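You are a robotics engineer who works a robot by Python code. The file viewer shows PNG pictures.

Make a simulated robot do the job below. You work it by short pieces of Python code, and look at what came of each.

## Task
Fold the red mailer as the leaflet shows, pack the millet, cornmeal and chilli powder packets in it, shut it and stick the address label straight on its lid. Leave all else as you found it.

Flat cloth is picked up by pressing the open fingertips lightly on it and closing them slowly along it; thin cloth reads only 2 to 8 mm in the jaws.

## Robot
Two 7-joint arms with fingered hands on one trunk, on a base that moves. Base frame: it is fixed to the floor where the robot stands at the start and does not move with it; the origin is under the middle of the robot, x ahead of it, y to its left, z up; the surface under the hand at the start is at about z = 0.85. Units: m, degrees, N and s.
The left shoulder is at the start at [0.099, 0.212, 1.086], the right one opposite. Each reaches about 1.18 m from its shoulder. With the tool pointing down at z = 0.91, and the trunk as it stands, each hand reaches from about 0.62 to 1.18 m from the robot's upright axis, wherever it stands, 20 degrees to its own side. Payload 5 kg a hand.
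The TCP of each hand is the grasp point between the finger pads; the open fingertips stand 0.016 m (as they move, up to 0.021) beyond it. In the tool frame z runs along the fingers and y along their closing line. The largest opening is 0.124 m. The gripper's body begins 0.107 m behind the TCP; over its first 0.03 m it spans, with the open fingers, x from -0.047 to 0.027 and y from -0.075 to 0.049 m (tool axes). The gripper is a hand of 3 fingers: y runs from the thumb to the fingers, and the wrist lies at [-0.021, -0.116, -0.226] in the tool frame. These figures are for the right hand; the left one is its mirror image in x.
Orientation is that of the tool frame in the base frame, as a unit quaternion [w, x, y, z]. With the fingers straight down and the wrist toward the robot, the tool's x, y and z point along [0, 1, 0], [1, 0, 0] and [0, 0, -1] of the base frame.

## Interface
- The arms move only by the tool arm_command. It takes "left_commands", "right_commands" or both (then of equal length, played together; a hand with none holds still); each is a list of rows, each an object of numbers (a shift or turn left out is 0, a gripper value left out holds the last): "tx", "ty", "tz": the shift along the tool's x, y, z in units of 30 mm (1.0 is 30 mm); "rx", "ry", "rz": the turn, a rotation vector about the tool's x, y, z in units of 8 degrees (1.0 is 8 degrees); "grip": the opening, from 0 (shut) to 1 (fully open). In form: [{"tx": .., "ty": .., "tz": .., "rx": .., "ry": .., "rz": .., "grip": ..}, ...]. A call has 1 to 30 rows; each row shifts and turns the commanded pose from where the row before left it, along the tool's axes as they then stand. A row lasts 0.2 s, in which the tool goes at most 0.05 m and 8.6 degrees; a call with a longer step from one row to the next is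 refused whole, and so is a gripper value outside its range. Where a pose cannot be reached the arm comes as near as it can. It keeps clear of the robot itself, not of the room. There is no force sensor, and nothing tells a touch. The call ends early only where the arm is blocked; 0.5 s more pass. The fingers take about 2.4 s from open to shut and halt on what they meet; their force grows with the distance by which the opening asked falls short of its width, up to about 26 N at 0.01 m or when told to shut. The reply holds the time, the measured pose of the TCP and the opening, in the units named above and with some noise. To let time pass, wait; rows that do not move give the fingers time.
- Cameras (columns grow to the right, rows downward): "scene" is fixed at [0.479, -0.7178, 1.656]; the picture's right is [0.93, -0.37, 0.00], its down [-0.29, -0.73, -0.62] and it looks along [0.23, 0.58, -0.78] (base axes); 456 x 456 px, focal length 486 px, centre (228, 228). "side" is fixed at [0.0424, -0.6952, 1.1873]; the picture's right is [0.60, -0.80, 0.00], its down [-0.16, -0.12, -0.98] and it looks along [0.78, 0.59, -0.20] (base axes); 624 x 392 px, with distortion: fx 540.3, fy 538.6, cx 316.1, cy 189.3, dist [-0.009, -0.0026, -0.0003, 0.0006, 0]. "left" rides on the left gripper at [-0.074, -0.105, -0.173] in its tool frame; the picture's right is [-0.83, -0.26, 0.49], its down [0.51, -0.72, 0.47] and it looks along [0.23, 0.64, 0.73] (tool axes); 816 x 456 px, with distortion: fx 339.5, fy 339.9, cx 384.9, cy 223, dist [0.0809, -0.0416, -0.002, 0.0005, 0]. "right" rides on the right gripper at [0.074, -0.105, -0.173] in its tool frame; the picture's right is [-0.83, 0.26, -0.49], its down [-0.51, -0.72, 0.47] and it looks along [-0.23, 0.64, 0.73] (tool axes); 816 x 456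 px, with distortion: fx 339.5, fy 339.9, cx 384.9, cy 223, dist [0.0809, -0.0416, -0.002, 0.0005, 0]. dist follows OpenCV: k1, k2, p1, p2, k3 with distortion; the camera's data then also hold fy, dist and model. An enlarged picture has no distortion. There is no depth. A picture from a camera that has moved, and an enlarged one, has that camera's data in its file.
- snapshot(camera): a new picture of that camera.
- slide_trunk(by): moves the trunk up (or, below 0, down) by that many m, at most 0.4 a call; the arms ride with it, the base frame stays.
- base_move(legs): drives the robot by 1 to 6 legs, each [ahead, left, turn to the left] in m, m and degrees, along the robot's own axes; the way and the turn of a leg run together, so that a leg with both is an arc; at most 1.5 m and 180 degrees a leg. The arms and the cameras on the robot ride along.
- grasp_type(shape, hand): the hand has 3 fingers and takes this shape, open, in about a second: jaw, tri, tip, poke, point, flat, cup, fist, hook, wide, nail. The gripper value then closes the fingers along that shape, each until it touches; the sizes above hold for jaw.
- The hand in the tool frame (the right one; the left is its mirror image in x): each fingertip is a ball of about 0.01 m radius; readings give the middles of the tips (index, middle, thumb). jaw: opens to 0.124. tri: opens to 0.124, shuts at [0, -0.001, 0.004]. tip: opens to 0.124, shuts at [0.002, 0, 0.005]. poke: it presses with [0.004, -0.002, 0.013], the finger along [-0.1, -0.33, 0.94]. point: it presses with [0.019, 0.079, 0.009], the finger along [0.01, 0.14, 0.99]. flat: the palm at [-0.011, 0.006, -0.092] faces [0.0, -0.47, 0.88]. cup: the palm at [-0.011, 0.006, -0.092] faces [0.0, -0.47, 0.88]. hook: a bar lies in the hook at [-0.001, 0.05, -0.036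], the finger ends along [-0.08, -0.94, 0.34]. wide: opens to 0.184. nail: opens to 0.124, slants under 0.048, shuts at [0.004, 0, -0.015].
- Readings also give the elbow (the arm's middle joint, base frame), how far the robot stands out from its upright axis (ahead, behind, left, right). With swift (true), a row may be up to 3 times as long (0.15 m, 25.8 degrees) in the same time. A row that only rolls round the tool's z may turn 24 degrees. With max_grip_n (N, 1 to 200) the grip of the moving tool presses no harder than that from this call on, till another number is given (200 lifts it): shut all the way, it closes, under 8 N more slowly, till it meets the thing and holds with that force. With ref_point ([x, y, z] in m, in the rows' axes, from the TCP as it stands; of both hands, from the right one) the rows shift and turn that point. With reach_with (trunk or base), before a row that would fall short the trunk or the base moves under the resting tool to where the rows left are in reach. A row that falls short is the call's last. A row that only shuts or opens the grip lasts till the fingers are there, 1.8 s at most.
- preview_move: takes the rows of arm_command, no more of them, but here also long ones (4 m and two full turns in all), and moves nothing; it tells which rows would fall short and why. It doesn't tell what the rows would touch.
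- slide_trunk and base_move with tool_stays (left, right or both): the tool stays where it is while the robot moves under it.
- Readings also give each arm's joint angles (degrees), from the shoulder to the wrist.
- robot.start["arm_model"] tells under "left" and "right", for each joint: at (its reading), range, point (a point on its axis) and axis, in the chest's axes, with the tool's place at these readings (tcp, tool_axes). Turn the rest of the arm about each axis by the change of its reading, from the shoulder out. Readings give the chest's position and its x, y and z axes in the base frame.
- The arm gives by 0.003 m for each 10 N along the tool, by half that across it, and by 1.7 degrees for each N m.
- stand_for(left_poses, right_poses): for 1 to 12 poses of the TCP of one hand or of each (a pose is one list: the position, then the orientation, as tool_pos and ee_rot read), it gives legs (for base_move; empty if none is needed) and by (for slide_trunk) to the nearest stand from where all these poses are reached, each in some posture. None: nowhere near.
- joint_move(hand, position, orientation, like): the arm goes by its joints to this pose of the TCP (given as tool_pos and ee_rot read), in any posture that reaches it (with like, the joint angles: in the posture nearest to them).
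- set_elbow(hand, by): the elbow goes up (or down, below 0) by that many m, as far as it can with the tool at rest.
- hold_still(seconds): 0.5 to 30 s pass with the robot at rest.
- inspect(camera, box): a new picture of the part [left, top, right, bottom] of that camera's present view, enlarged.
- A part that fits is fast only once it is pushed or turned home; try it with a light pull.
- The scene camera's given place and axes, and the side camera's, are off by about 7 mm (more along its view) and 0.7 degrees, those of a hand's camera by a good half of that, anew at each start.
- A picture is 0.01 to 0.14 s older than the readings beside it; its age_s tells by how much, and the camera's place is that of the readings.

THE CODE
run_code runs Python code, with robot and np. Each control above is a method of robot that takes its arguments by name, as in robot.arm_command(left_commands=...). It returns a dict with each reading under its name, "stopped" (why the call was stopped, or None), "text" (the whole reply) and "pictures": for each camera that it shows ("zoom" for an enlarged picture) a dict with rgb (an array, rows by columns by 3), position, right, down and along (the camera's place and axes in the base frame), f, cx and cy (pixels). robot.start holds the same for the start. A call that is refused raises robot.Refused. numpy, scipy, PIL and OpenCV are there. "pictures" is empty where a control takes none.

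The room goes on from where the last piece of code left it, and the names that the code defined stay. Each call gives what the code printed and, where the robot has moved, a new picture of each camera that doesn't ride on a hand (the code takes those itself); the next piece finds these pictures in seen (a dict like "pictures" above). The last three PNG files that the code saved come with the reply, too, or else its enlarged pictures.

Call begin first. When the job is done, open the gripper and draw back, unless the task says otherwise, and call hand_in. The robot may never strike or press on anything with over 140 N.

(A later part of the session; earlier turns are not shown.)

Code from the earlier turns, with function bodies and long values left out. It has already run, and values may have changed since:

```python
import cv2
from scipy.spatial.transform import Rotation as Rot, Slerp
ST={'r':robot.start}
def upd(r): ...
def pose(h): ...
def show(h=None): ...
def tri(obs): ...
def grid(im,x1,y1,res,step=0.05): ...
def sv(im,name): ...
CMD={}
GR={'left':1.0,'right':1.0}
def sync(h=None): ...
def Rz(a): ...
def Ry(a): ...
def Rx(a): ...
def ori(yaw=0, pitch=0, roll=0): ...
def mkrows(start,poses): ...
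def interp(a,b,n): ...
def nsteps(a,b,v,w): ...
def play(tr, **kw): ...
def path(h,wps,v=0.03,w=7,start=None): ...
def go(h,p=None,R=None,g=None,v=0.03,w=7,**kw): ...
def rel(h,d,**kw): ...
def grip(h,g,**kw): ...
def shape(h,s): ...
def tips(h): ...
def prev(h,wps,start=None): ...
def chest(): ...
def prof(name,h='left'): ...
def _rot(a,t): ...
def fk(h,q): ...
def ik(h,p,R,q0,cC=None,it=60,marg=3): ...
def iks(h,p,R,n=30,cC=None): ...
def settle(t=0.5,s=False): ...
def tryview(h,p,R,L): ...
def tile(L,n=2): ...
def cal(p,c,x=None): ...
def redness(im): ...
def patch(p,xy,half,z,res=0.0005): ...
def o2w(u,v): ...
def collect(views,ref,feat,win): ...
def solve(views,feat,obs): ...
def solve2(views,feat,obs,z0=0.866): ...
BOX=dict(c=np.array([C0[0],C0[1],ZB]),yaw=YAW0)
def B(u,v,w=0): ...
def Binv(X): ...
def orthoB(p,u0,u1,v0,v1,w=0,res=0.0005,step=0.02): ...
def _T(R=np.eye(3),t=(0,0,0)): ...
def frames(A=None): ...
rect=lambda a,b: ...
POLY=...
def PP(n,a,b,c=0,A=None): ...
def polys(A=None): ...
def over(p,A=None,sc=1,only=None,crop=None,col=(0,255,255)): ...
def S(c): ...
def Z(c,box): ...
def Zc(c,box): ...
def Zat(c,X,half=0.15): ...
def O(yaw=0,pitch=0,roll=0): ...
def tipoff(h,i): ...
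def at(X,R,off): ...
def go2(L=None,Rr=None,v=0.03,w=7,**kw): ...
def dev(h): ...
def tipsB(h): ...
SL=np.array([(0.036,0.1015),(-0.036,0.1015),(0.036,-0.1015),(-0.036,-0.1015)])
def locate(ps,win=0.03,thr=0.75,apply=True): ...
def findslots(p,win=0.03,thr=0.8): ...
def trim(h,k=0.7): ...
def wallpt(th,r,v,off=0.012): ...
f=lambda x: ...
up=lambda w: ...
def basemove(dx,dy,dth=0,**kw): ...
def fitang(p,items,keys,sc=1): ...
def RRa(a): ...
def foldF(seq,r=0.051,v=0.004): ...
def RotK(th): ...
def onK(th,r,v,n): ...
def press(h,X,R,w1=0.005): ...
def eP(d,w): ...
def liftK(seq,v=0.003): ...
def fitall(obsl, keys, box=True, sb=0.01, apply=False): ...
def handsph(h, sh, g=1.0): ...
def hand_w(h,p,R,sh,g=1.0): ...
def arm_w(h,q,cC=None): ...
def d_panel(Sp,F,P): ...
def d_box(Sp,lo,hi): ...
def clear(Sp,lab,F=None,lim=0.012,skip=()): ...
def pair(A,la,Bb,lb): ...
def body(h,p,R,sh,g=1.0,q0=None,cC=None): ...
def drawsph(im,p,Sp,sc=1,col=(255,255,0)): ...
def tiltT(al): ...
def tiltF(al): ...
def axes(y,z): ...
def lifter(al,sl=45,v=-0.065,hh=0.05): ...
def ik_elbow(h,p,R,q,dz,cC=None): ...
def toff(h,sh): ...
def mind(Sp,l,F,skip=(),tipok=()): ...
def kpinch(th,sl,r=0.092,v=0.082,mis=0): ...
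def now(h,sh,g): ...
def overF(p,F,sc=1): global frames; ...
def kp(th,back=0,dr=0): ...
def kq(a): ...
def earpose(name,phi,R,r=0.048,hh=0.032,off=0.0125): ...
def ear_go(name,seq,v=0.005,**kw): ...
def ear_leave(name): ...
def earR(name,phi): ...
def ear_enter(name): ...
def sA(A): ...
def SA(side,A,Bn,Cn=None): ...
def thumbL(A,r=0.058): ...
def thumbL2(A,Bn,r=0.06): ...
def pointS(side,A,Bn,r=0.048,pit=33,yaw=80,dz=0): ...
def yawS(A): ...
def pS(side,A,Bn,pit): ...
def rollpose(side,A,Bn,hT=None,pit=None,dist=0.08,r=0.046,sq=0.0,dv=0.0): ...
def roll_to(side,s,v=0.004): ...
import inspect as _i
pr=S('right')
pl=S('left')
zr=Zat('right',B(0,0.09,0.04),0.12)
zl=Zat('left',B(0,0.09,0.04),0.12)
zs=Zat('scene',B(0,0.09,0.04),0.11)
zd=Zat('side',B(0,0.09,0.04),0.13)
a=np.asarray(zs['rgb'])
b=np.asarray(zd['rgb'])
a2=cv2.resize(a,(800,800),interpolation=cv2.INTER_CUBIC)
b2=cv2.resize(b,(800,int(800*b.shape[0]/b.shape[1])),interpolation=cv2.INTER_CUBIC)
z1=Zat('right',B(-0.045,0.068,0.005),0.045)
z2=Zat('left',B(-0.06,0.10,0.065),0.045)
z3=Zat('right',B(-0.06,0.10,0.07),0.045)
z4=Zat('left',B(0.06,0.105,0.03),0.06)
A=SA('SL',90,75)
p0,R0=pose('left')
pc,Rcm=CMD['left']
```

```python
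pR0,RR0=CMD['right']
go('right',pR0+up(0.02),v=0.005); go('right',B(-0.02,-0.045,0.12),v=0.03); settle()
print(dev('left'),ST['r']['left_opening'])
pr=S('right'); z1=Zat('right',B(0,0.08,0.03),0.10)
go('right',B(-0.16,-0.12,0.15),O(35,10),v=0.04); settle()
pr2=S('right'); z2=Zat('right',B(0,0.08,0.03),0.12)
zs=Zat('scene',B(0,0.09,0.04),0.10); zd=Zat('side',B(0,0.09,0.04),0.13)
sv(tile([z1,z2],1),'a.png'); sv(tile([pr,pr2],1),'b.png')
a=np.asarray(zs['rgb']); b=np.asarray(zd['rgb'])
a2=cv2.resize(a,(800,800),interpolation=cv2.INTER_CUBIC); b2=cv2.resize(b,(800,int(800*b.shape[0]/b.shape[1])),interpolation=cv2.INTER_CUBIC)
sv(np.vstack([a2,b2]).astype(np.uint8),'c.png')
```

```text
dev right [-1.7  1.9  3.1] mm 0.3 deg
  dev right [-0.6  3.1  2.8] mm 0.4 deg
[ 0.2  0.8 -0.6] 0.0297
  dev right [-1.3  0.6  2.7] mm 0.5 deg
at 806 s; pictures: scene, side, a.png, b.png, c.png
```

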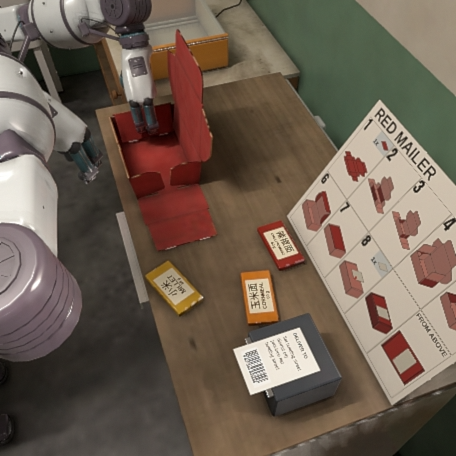

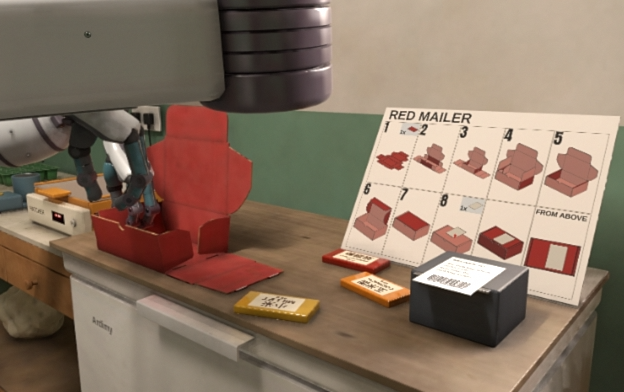

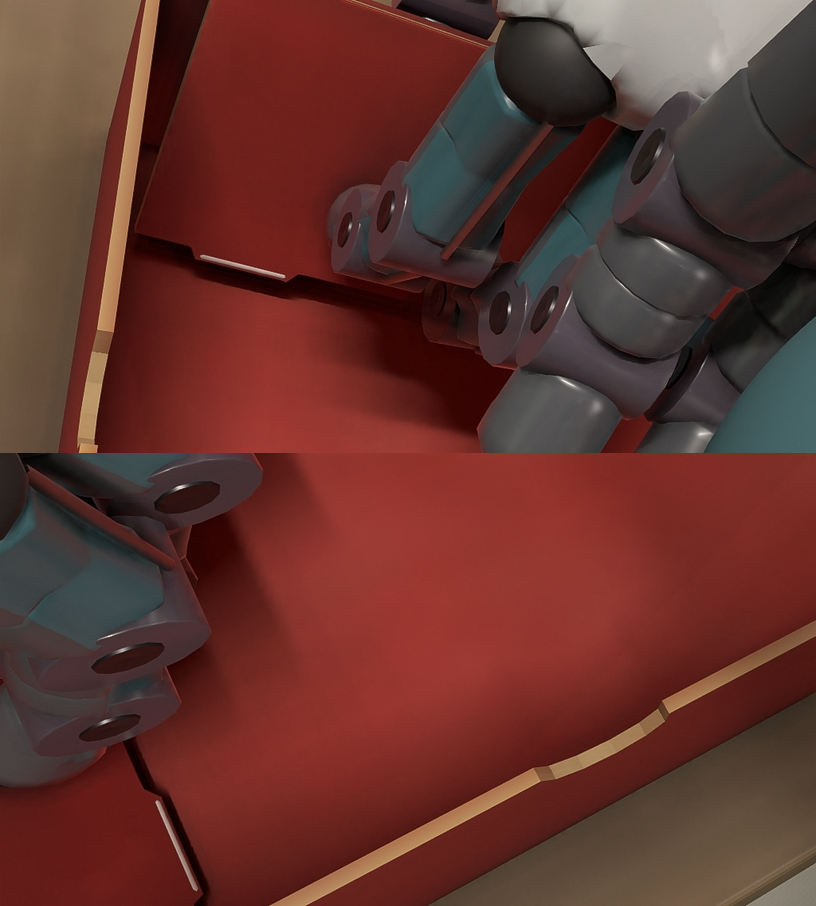

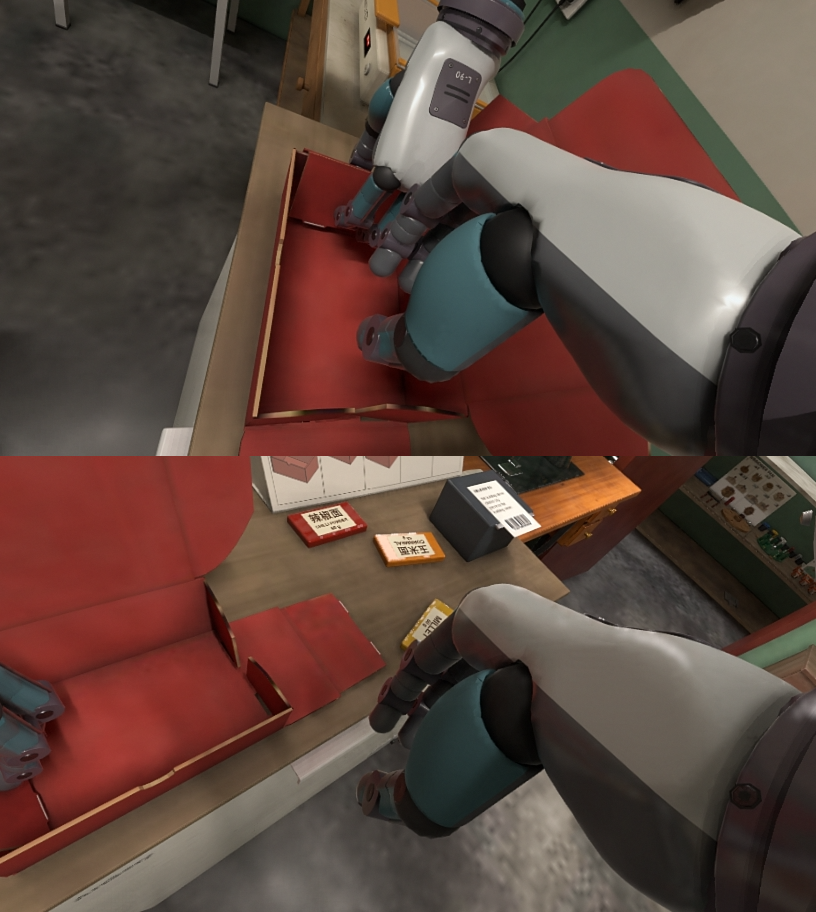

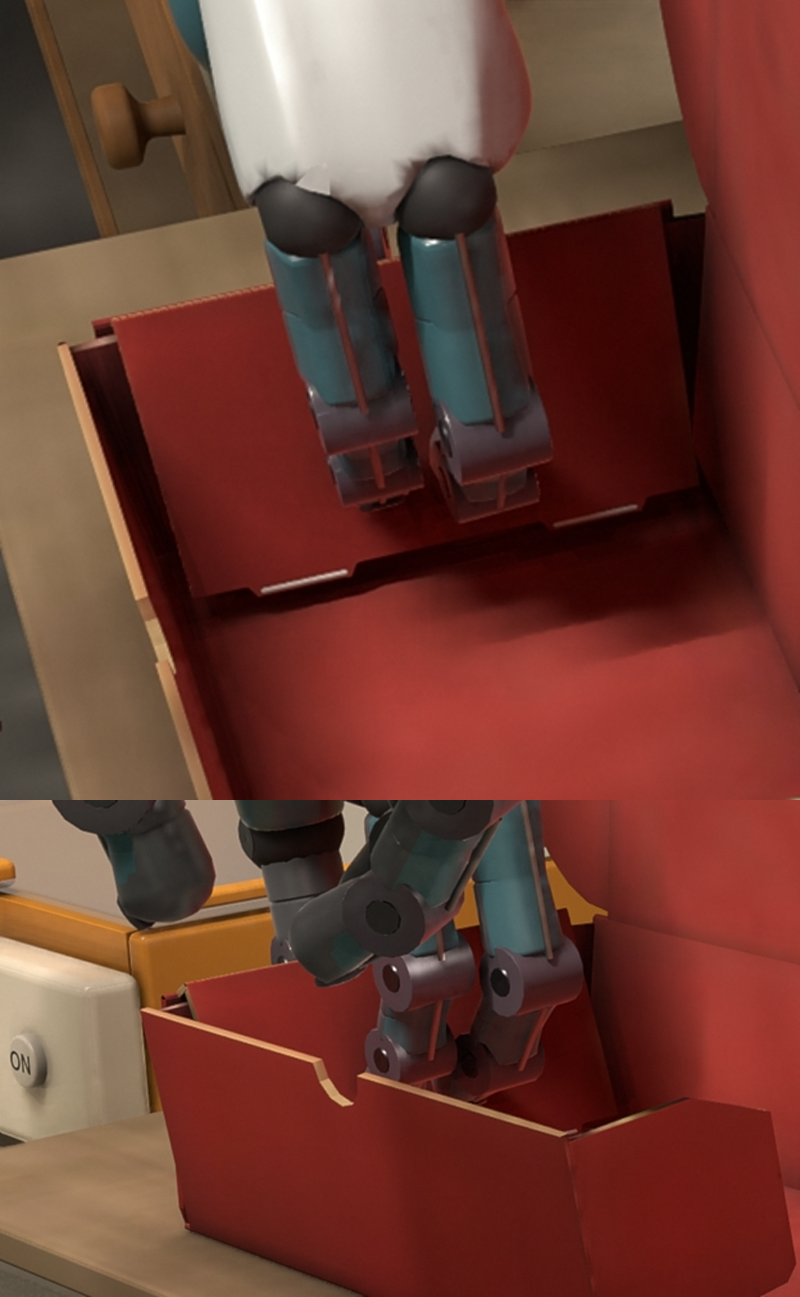

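```python
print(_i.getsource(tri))
k=456/800
def sc_(uv): return ((np.array(uv)+0.5)*k-0.5)
for a,b,c in [((200,257),(196,889-453),(261,591)),((284,277),(157,801-453),(347,572))]:
    print(Binv(tri([(z1,a),(z2,b),(zs,sc_(c))])), Binv(tri([(z1,a),(z2,b)])))
settle(2.0)
print(ST['r']['left_opening'],tipsB('left').tolist(),dev('left'),ST['r']['left_fingertips'])
print(POLY['SL3'],POLY['FL'],POLY['SL'],POLY['SL2'])
```

```text
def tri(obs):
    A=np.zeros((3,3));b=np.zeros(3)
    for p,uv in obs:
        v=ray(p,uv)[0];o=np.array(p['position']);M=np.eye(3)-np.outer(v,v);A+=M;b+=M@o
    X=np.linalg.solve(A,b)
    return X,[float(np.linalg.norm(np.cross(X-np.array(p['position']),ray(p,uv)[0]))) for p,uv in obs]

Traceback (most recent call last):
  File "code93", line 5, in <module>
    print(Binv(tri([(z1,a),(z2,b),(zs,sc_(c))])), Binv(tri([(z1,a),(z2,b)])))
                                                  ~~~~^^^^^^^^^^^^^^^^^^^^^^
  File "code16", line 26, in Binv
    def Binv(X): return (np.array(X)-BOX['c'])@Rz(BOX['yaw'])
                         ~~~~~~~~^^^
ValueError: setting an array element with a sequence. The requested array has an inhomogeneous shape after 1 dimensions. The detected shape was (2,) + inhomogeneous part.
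at 806 s; pictures: none, as the robot has not moved
```

```python
def triB(obs):
    X,e=tri(obs); return Binv(X).round(4),(np.array(e)*1000).round(1)
for a,b,c in [((200,257),(196,889-453),(261,591)),((284,277),(157,801-453),(347,572))]:
    print(triB([(z1,a),(z2,b),(zs,sc_(c))]), triB([(z1,a),(z2,b)]))
settle(2.0)
print(ST['r']['left_opening'],tipsB('left').tolist(),dev('left'),ST['r']['left_fingertips'])
print(POLY['SL3'],POLY['FL'],POLY['SL'],POLY['SL2'])
zs=Zat('scene',B(0,0.09,0.04),0.10)
A=SA('SL',90,77)
sv(over(zs,A,sc=2,only=['SL','SL2','SL3','F','K','floor']),'a.png')
```

```text
(array([-0.0452,  0.074 ,  0.0059]), array([1.7, 1.9, 0.4])) (array([-0.0444,  0.0751,  0.0029]), array([1.7, 1.7]))
(array([-0.024 ,  0.0741,  0.0056]), array([1.9, 2.1, 0.5])) (array([-0.0229,  0.0753,  0.0025]), array([2., 2.]))
0.0246 [[-0.0129, 0.0777, 0.0336], [0.0106, 0.0754, 0.0337], [-0.0059, 0.1161, 0.0416]] [-0.1  0.4 -1.1] [[-0.0072, 0.0199, 0.004], [0.0163, 0.0222, 0.0036], [-0.0001, -0.0192, 0.0009]]
[[ 0.    -0.066]
 [ 0.07  -0.063]
 [ 0.07   0.063]
 [ 0.     0.066]] [[0.     0.002 ]
 [0.0655 0.002 ]
 [0.0655 0.052 ]
 [0.042  0.064 ]
 [0.     0.067 ]] [[ 0.    -0.07 ]
 [ 0.072 -0.07 ]
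 [ 0.072  0.07 ]
 [ 0.     0.07 ]] [[ 0.    -0.066]
 [ 0.006 -0.066]
 [ 0.006  0.066]
 [ 0.     0.066]]
at 808 s; pictures: scene, side, a.png
```

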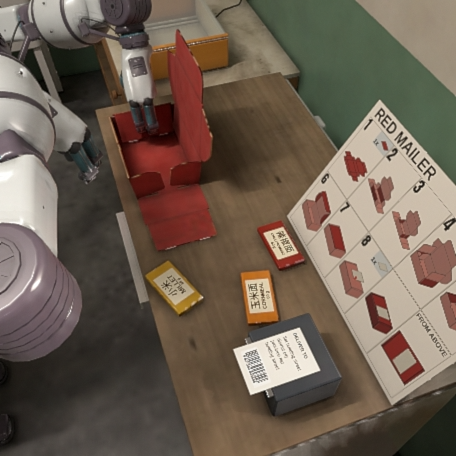

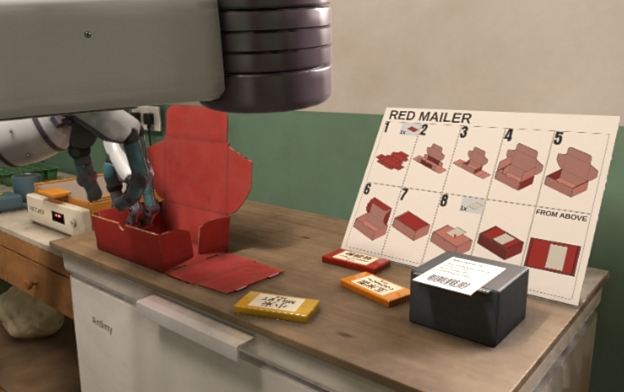

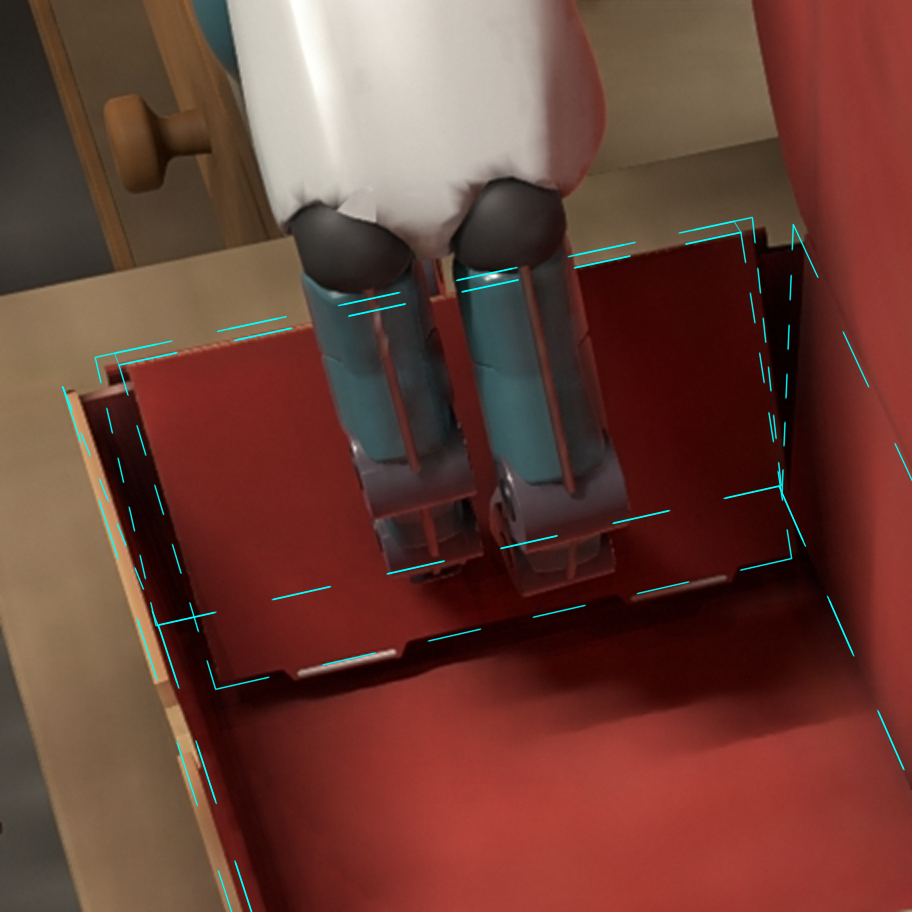

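```python
for i in range(4):
    settle(2.0)
    print(round(ST['r']['time'],1) if 'time' in ST['r'] else '',ST['r']['left_opening'],tipsB('left').tolist(),dev('left'))
zs=Zat('scene',B(0,0.09,0.04),0.10)
A=SA('SL',90,80)
sv(over(zs,A,sc=2,only=['SL','SL2','SL3','F','K','floor']),'a.png')
z2=Zat('left',B(-0.03,0.10,0.05),0.09); sv(np.asarray(z2['rgb']).astype(np.uint8),'b.png')
```

```text
809.6 0.0246 [[-0.0129, 0.0777, 0.0336], [0.0106, 0.0754, 0.0337], [-0.0059, 0.1161, 0.0416]] [-0.1  0.4 -1.1]
811.6 0.0251 [[-0.0146, 0.0786, 0.0338], [0.0107, 0.0765, 0.0327], [-0.0061, 0.1164, 0.0399]] [ 0.2  0.2 -1.2]
813.6 0.025 [[-0.0146, 0.0786, 0.0338], [0.0107, 0.0765, 0.0327], [-0.0061, 0.1164, 0.0399]] [ 0.2  0.2 -1.2]
815.6 0.025 [[-0.0146, 0.0786, 0.0338], [0.0107, 0.0765, 0.0327], [-0.0061, 0.1164, 0.0399]] [ 0.2  0.2 -1.2]
at 816 s; pictures: scene, side, a.png, b.png
```

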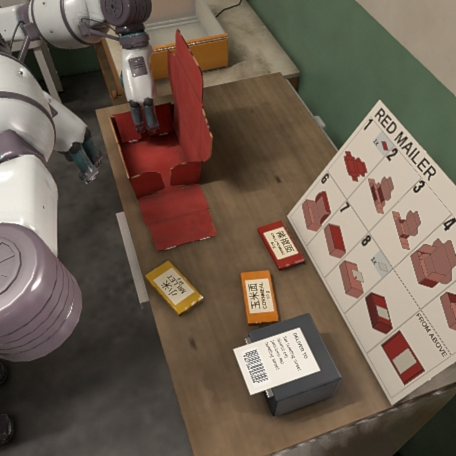

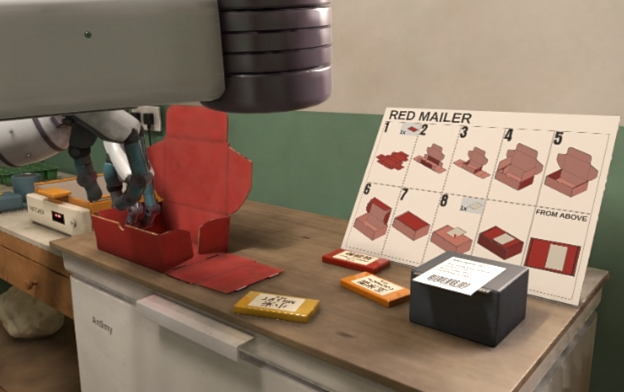

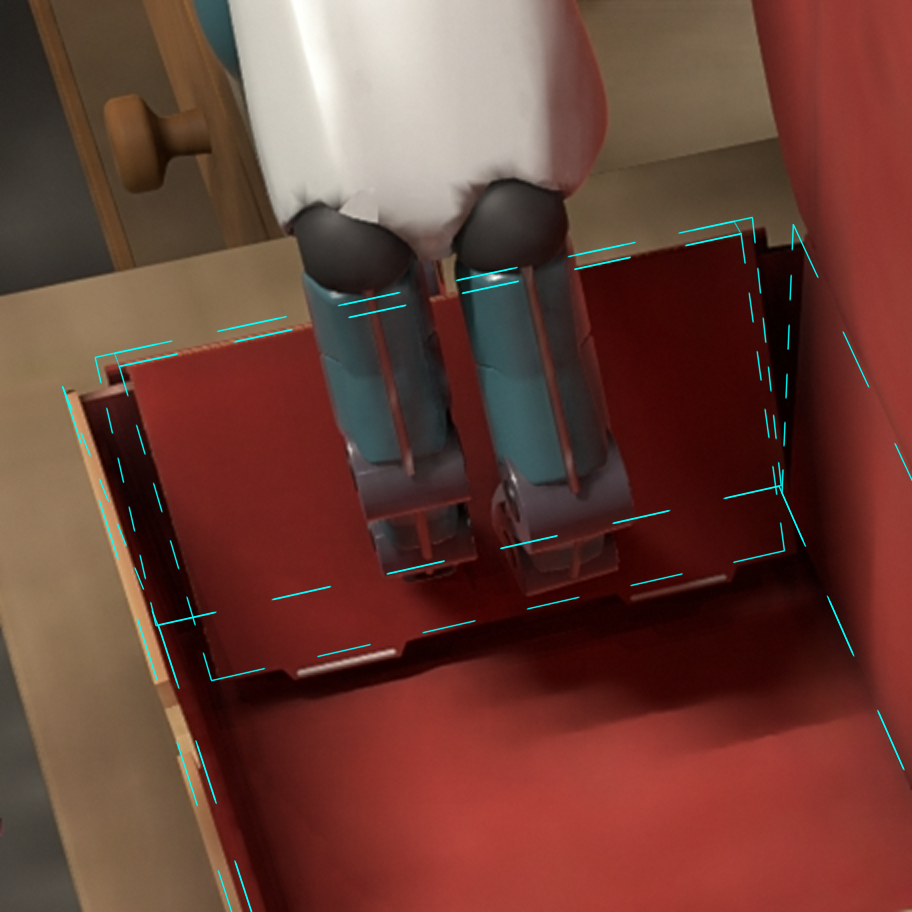

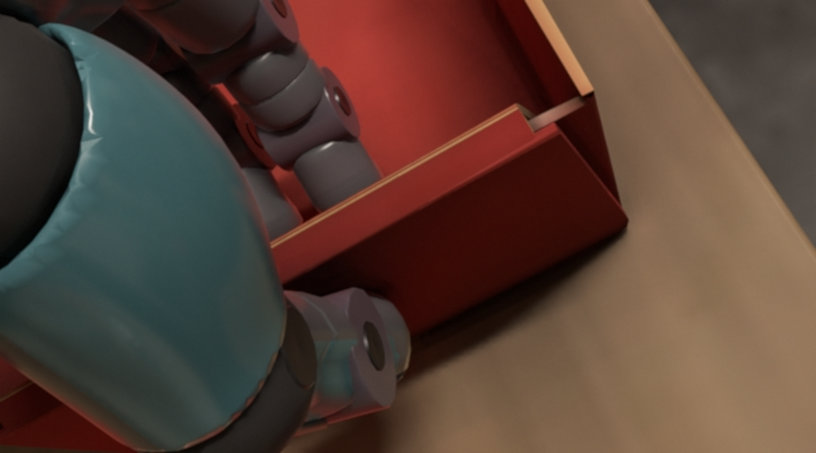

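```python
print('state1',triB([(zr,(219,292)),(zl,(497,145))]),triB([(zr,(290,317)),(zl,(550,118))]))
Rv=O(80,28); pv=B(0.005,-0.035,0.115)
Sp=body('right',pv,Rv,'jaw',0.22)
prev('right',[(B(-0.06,-0.07,0.15),O(70,20)),(pv,Rv)])
```

```text
state1 (array([-0.0365,  0.0688,  0.0131]), array([8.7, 8.7])) (array([-0.0368,  0.0649,  0.0145]), array([10.7, 10.7]))
at 816 s; pictures: scene, side
```

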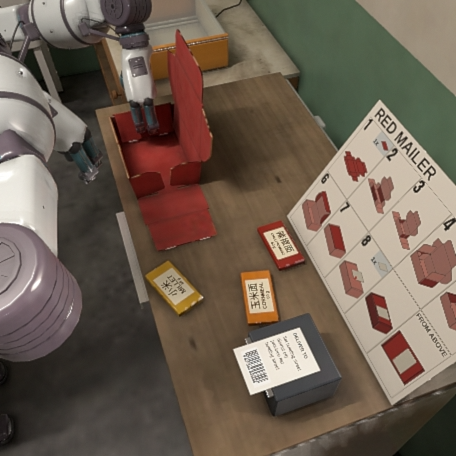

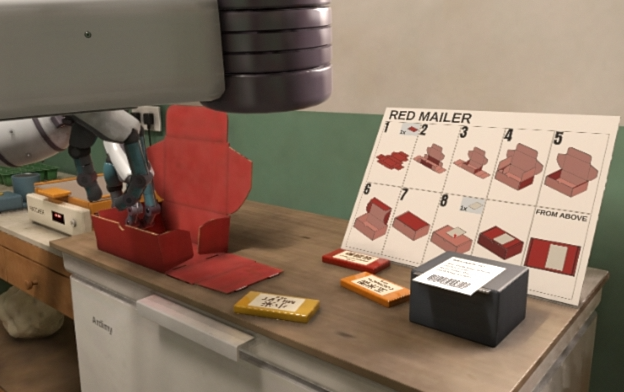

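```python
print('state1',triB([(zr,(219,292)),(zl,(550,118))]),triB([(zr,(290,317)),(zl,(497,145))]))
r=grip('left',0.0,max_grip_n=200); GR['left']=0; print(r['text'][:400])
for i in range(3):
    settle(1.0); print(ST['r']['left_opening'],tipsB('left').tolist(),dev('left'),ST['r']['left_fingertips'])
zs=Zat('scene',B(0,0.09,0.04),0.10)
A=SA('SL',90,80)
sv(over(zs,A,sc=2,only=['SL','SL2','SL3','F','K','floor']),'a.png')
```

```text
state1 (array([-0.0463,  0.0675,  0.0126]), array([0.7, 0.7])) (array([-0.0262,  0.0663,  0.0132]), array([1.4, 1.4]))
time: 815.9
left_tool_pos: [0.6389, 0.2127, 0.9059]
left_ee_rot: [-0.064, 0.998, -0.019, 0.001]
left_opening: 0.025
left_shape: jaw
left_fingertips: [[-0.0092, 0.0188, 0.0038], [0.0161, 0.021, 0.0046], [-0.0006, -0.0195, 0.0026]]
left_joint angles: [92.6, 37.1, -52.6, 94.1, 88.7, -88.2, -43.2]
left_elbow: [0.3431, 0.5757, 1.0137]
right_tool_pos: [0.4747, 0.0029, 1.0182]
right_ee_rot: [-0.082, 0.95
0.025 [[-0.0146, 0.0786, 0.0338], [0.0107, 0.0765, 0.0327], [-0.0061, 0.1164, 0.0399]] [ 0.2  0.2 -1.2] [[-0.0092, 0.0188, 0.0038], [0.0161, 0.021, 0.0046], [-0.0006, -0.0195, 0.0026]]
0.025 [[-0.0146, 0.0786, 0.0338], [0.0107, 0.0765, 0.0327], [-0.0061, 0.1164, 0.0399]] [ 0.2  0.2 -1.2] [[-0.0092, 0.0188, 0.0038], [0.0161, 0.021, 0.0046], [-0.0006, -0.0195, 0.0026]]
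0.0255 [[-0.0143, 0.0786, 0.0339], [0.011, 0.0766, 0.0329], [-0.0058, 0.1164, 0.04]] [ 0.5  0.2 -1.1] [[-0.0092, 0.0188, 0.0038], [0.0161, 0.021, 0.0046], [-0.0006, -0.0195, 0.0026]]
at 819 s; pictures: scene, side, a.png
```

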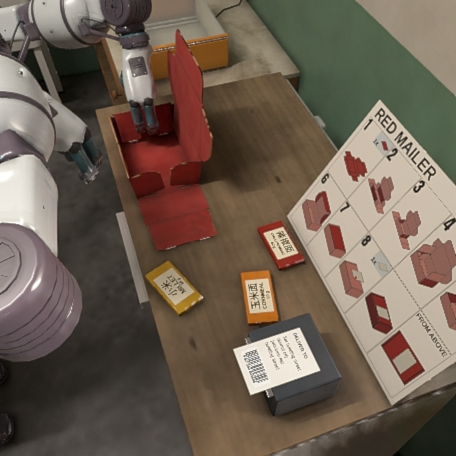

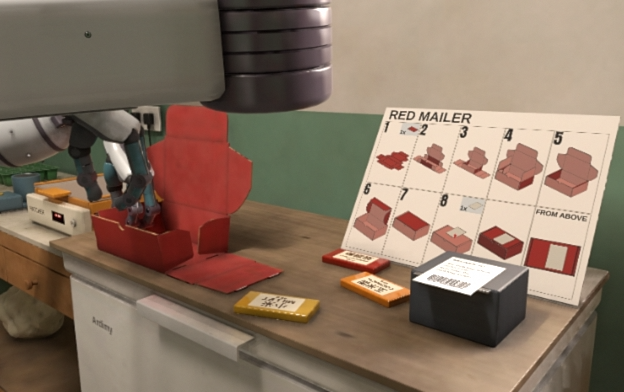

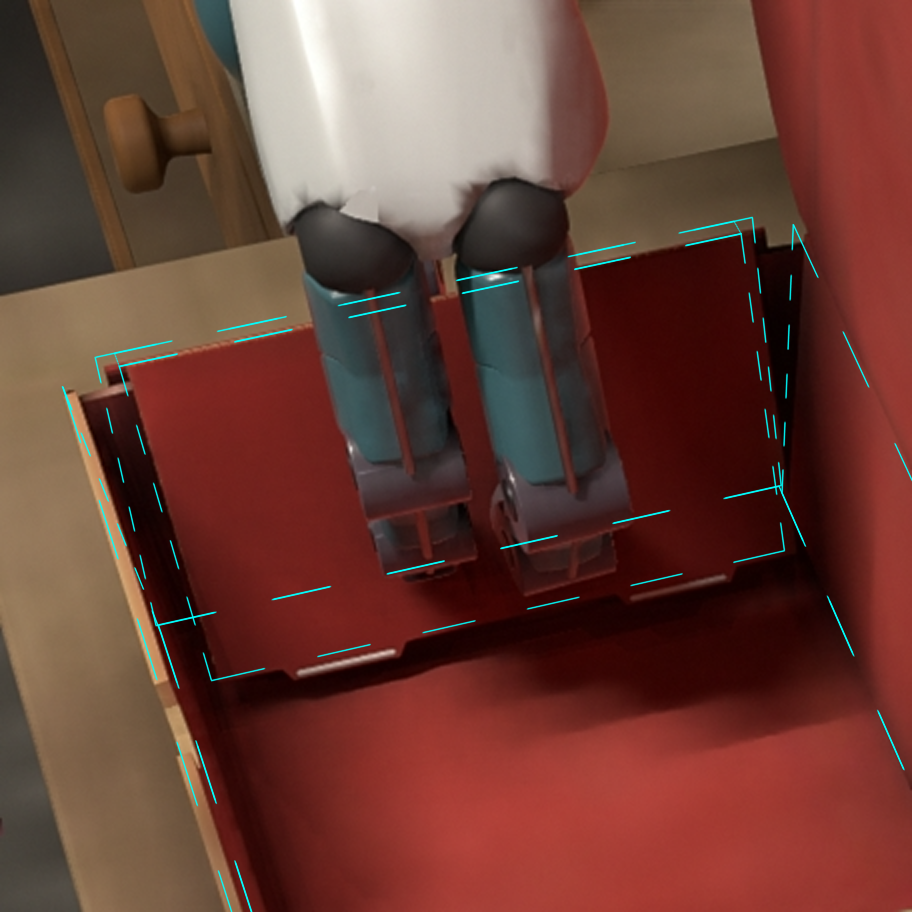

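```python
print(robot.start['arm_model']['left']['range'])
print(ST['r']['left_joint angles'])
p,R=CMD['left']
print(prev('left',[(B(-0.004,0.1035,0.032),R)]))
print(prev('left',[(B(-0.004,0.1035,0.022),O(-90,0))]))
print(prev('left',[(B(-0.004,0.1035,0.022),O(-90,-15))]))
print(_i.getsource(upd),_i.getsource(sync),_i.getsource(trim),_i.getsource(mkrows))
```

```text
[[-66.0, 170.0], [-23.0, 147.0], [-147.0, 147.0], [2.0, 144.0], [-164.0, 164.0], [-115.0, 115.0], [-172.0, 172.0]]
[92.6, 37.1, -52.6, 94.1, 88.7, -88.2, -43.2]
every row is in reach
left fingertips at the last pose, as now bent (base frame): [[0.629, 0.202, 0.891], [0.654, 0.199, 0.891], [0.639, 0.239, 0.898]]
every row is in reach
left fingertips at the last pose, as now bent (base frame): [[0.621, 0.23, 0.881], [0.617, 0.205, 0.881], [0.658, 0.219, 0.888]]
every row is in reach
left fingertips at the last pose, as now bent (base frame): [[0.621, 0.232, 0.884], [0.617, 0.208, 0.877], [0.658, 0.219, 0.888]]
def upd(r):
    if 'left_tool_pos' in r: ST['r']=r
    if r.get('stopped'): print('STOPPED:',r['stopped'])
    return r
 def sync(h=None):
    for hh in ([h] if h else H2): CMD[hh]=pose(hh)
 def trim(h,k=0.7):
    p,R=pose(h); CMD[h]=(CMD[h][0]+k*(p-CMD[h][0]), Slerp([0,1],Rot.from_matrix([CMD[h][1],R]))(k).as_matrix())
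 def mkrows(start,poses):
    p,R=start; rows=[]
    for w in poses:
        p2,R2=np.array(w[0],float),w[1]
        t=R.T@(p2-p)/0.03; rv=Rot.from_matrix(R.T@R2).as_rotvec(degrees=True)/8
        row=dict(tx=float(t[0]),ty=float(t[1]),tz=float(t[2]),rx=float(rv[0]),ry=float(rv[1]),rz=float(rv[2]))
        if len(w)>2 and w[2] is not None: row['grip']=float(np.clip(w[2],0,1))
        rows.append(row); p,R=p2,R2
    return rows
at 819 s; pictures: scene, side
```

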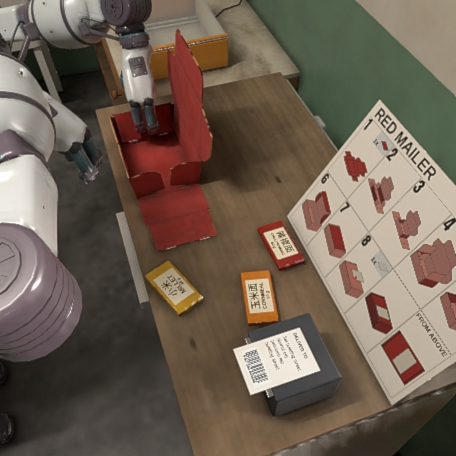

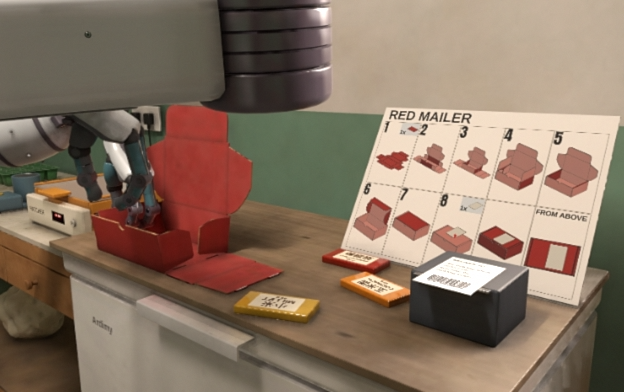

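```python
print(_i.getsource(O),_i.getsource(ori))
print(O(-90,0).round(3)); print(CMD['left'][1].round(3)); print(BOX)
print(mkrows(CMD['left'],[(B(-0.004,0.1035,0.022),O(-90,0))]))
print(rollpose('SL',90,90,hT=0.03))
```

```text
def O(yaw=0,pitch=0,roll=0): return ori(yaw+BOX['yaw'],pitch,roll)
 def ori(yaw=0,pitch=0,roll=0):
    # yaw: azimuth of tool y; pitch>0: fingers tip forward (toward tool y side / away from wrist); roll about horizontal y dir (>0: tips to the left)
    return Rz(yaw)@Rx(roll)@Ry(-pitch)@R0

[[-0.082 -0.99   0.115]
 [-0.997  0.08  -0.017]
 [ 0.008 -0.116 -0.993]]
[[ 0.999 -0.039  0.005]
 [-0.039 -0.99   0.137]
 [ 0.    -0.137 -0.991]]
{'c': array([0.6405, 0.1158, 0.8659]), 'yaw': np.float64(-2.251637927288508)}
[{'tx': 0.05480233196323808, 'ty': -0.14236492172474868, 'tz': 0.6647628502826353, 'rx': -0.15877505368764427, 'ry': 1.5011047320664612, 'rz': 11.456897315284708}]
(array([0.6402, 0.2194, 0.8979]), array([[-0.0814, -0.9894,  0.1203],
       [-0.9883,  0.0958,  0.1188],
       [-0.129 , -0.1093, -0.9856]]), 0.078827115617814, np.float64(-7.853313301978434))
at 819 s; pictures: none, as the robot has not moved
```

```python
R0=np.array([[0,1,0],[1,0,0],[0,0,-1.]])
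def ori(yaw=0,pitch=0,roll=0):
    return Rz(yaw)@Rx(roll)@Ry(-pitch)@np.array([[0,1,0],[1,0,0],[0,0,-1.]])
import types,dis
def names(code):
    s={i.argval for i in dis.get_instructions(code) if i.opname=='LOAD_GLOBAL'}
    for c_ in code.co_consts:
        if isinstance(c_,types.CodeType): s|=names(c_)
    return s
G=globals(); used={}
for n_,f_ in list(G.items()):
    if isinstance(f_,types.FunctionType) and f_.__globals__ is G:
        for m_ in names(f_.__code__):
            if m_ in G and not callable(G[m_]) and not isinstance(G[m_],types.ModuleType): used.setdefault(m_,[]).append(n_)
print(used)
print(sorted(n_ for n_,f_ in G.items() if isinstance(f_,types.FunctionType)))
print(O(-90,0).round(3)); show()
```

```text
{'ST': ['upd', 'pose', 'show', 'tips', 'chest', 'prof', 'tryview', 'tipoff', 'basemove', 'body', 'roll_to'], 'robot': ['snap', 'zoom', 'play', 'grip', 'shape', 'prev', 'settle', 'basemove'], 'H2': ['sync', 'solve', 'solve2'], 'CMD': ['sync', 'play', 'path', 'rel', 'prev', 'tryview', 'go2', 'dev', 'trim'], 'AMn': ['fk', 'ik', 'iks'], 'pd': ['prof'], 'PROF': ['prof'], 'rng': ['iks'], 'CAL': ['cal', 'solve', 'solve2'], 'ZB': ['collect', 'solve'], 'BOX': ['B', 'Binv', 'orthoB', 'frames', 'O', 'locate', 'f', 'RotK', 'onK', 'fitall', 'axes', 'ear_enter', 'ear_leave'], 'ANG': ['frames', 'f', 'fitang', 'fitall'], 'POLY': ['polys', 'clear'], 'SL': ['findslots', 'locate'], 'VV': ['foldF'], 'oR': ['foldF'], 'RL': ['liftK'], 'oI': ['liftK'], 'nn': ['eP'], 'e0': ['eP'], 'OBS': ['clear'], 'LEAF': ['clear'], 'TIPO': ['toff', 'ear_enter'], 'oT': ['thumbL', 'thumbL2'], 'GR': ['roll_to'], 'k': ['sc_']}
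['B', 'Binv', 'Kof', 'O', 'PP', 'R2q', 'RRa', 'Rc', 'RotK', 'Rx', 'Ry', 'Rz', 'S', 'SA', 'Z', 'Zat', 'Zc', '_T', '_rot', 'arm_w', 'at', 'axes', 'basemove', 'body', 'cal', 'chest', 'clear', 'collect', 'd_box', 'd_panel', 'dev', 'drawsph', 'eP', 'earR', 'ear_enter', 'ear_go', 'ear_leave', 'earpose', 'f', 'findslots', 'fitall', 'fitang', 'fk', 'foldF', 'frames', 'gaussian_filter', 'go', 'go2', 'grid', 'grip', 'hand_w', 'handsph', 'ik', 'ik_elbow', 'iks', 'interp', 'kp', 'kpinch', 'kq', 'least_squares', 'liftK', 'lifter', 'locate', 'map_coordinates', 'mind', 'minimize', 'mkrows', 'names', 'now', 'nsteps', 'o2w', 'onK', 'onz', 'ori', 'ortho', 'orthoB', 'over', 'overF', 'pS', 'pair', 'patch', 'path', 'play', 'pointS', 'polys', 'pose', 'press', 'prev', 'prof', 'proj', 'q2R', 'ray', 'rect', 'redness', 'rel', 'roll_to', 'rollpose', 'sA', 'save', 'sc_', 'settle', 'shape', 'show', 'snap', 'solve', 'solve2', 'sv', 'sync', 'thumbL', 'thumbL2', 'tile', 'tiltF', 'tiltT', 'tipoff', 'tips', 'tipsB', 'toff', 'tri', 'triB', 'trim', 'tryview', 'up', 'upd', 'wallpt', 'yawS', 'zoom']
[[ 0.999 -0.039  0.   ]
 [-0.039 -0.999  0.   ]
 [ 0.     0.    -1.   ]]
left p [0.6392 0.2127 0.906 ] y [-0.04 -0.99 -0.13] z [ 0.01  0.13 -0.99] open 0.0255 jaw J [92.6, 37.1, -52.6, 94.1, 88.7, -88.2, -43.2] elb [0.3431, 0.5757, 1.0137]
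right p [0.4748 0.0029 1.0182] y [ 0.52 -0.85 -0.12] z [ 0.09  0.19 -0.98] open 0.0272 jaw J [125.9, 39.9, -85.1, 133.7, 75.1, -115.5, 151.1] elb [0.3743, -0.3928, 1.2199]
t 818.9 base [-0.0965, 0.0979, 0.1] trunk [-0.375, 0.188]
at 819 s; pictures: none, as the robot has not moved
```

```python
sync('right')
go('right',B(-0.15,-0.12,0.16),O(0,10),v=0.04,w=8); go('right',B(-0.06,-0.09,0.13),O(60,10),v=0.04,w=8); settle(); show()
def lstate(tag='',h='left'):
    print(tag,'open',ST['r'][h+'_opening'],(tipsB(h)[:,1:]*1000).round(1).tolist(),'dev',dev(h))
grip('left',0.24); settle(); lstate('eased')
grip('left',0.0,max_grip_n=200); lstate('shut'); settle(2); lstate('+2s')
z1=Zat('right',B(-0.02,0.08,0.03),0.09); sv(np.asarray(z1['rgb']).astype(np.uint8),'a.png')
```

```text
dev right [ 1.6  2.3 -1.1] mm 0.2 deg
left p [0.6381 0.2114 0.9058] y [-0.04 -0.99 -0.13] z [ 0.    0.13 -0.99] open 0.0248 jaw J [92.5, 37.2, -52.7, 94.1, 88.7, -88.0, -43.3] elb [0.3448, 0.5759, 1.0135]
right p [0.5784 0.0306 0.995 ] y [0.53 0.83 0.18] z [ 0.09  0.15 -0.98] open 0.0272 jaw J [135.7, 54.7, -106.0, 119.0, 89.0, -35.7, 9.1] elb [0.2824, -0.4872, 1.2522]
t 823.5 base [-0.0965, 0.0979, 0.1] trunk [-0.375, 0.188]
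eased open 0.0303 [[75.7, 36.1], [74.1, 34.4], [117.5, 42.5]] dev [-0.2 -0.5  0.2]
shut open 0.0216 [[79.1, 35.8], [78.7, 35.6], [112.0, 41.6]] dev [-1.4  1.   1. ]
+2s open 0.0216 [[79.2, 35.8], [78.8, 35.6], [112.1, 41.6]] dev [-1.3  1.1  1. ]
at 829 s; pictures: scene, side, a.png
```

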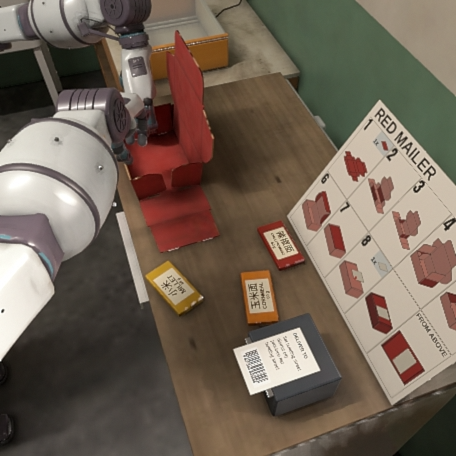

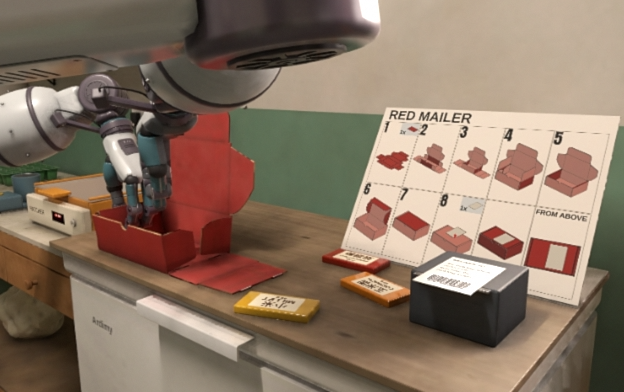

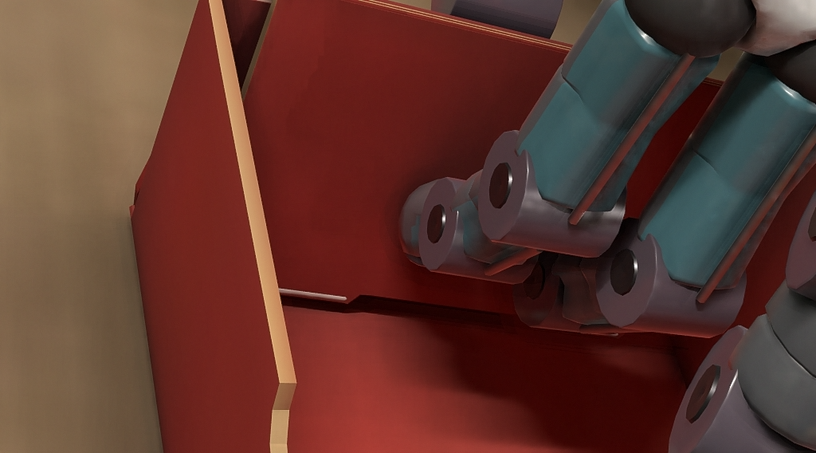

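```python
upd(robot.set_elbow(hand='right',by=-0.15)); sync('right')
grip('left',0.24); lstate('eased')
p,R=CMD['left']; b_=Binv(p)
go('left',B(b_[0],b_[1]-0.002,0.028),O(-90,-3),v=0.003,w=2); settle(); lstate('lower')
grip('left',0.0,max_grip_n=200); lstate('shut'); settle(1.5); lstate('+')
z1=Zat('right',B(-0.02,0.08,0.03),0.09); z2=Zat('left',B(-0.03,0.10,0.05),0.09); sv(tile([z1,z2],1),'a.png'); show()
```

```text
eased open 0.0317 [[74.0, 36.6], [74.3, 35.1], [117.7, 42.9]] dev [-1.4  1.   1.3]
lower open 0.0291 [[70.4, 21.0], [71.9, 20.9], [120.8, 25.2]] dev [-2.2  0.4 -0.6]
shut open 0.0263 [[76.6, 22.2], [74.6, 21.8], [112.2, 25.6]] dev [-2.2  0.7 -1. ]
+ open 0.0108 [[82.7, 22.5], [81.7, 22.7], [105.6, 26.3]] dev [-2.2  0.6 -0.9]
left p [0.6364 0.2111 0.893 ] y [-0.04 -1.   -0.05] z [-0.01  0.05 -1.  ] open 0.0108 jaw J [90.3, 37.9, -50.7, 93.8, 91.1, -85.7, -45.4] elb [0.3361, 0.5807, 0.9947]
right p [0.5784 0.0304 0.995 ] y [0.53 0.83 0.18] z [ 0.09  0.15 -0.98] open 0.0272 jaw J [104.6, 53.6, -67.5, 119.1, 80.8, -55.6, 6.7] elb [0.2866, -0.4817, 1.1042]
t 836.3 base [-0.0965, 0.0979, 0.1] trunk [-0.375, 0.188]
at 836 s; pictures: scene, side, a.png
```

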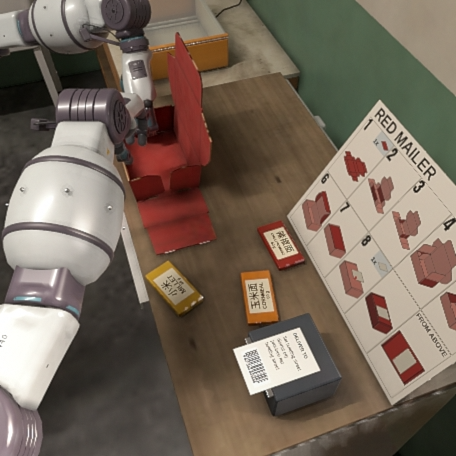

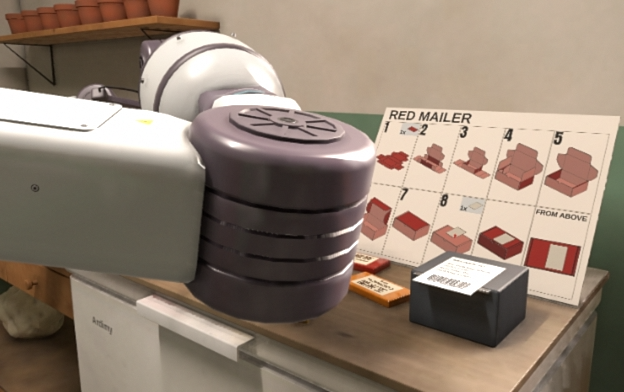

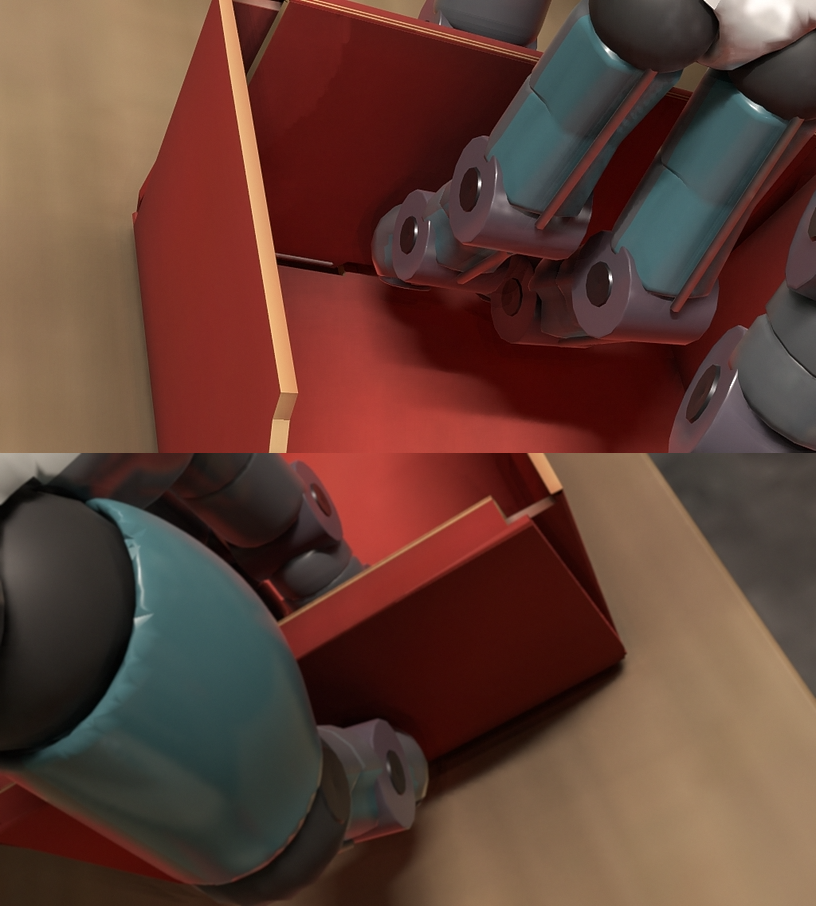

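```python
z1=Zat('right',B(-0.035,0.09,0.005),0.035); z2=Zat('left',B(-0.055,0.095,0.07),0.04); z3=Zat('right',B(-0.055,0.095,0.07),0.035)
sv(tile([z1,z2],1),'a.png'); sv(tile([z3,S('right')],1),'b.png'); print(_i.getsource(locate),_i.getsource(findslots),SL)
```

```text
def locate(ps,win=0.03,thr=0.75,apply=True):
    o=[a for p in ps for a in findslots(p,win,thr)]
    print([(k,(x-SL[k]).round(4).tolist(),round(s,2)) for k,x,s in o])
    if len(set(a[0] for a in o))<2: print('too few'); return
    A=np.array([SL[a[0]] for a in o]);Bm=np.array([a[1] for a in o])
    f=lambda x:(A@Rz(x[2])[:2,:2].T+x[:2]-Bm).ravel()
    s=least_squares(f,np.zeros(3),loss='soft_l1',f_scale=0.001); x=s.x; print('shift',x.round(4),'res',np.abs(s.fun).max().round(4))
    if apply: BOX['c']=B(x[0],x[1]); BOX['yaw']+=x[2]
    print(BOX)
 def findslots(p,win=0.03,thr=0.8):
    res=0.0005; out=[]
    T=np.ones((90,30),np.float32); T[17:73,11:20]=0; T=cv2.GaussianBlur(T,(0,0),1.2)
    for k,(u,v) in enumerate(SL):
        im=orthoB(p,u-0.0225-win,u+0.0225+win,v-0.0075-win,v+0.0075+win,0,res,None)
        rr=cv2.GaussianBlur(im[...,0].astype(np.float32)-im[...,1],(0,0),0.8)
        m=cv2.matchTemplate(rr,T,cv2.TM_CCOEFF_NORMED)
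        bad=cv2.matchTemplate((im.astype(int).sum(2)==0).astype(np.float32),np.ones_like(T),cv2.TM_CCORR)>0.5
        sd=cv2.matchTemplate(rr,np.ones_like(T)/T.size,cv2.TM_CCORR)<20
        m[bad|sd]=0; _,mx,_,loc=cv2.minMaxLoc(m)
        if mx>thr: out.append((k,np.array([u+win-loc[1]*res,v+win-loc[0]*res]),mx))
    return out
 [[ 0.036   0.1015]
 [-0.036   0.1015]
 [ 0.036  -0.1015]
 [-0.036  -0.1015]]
at 836 s; pictures: a.png, b.png
```

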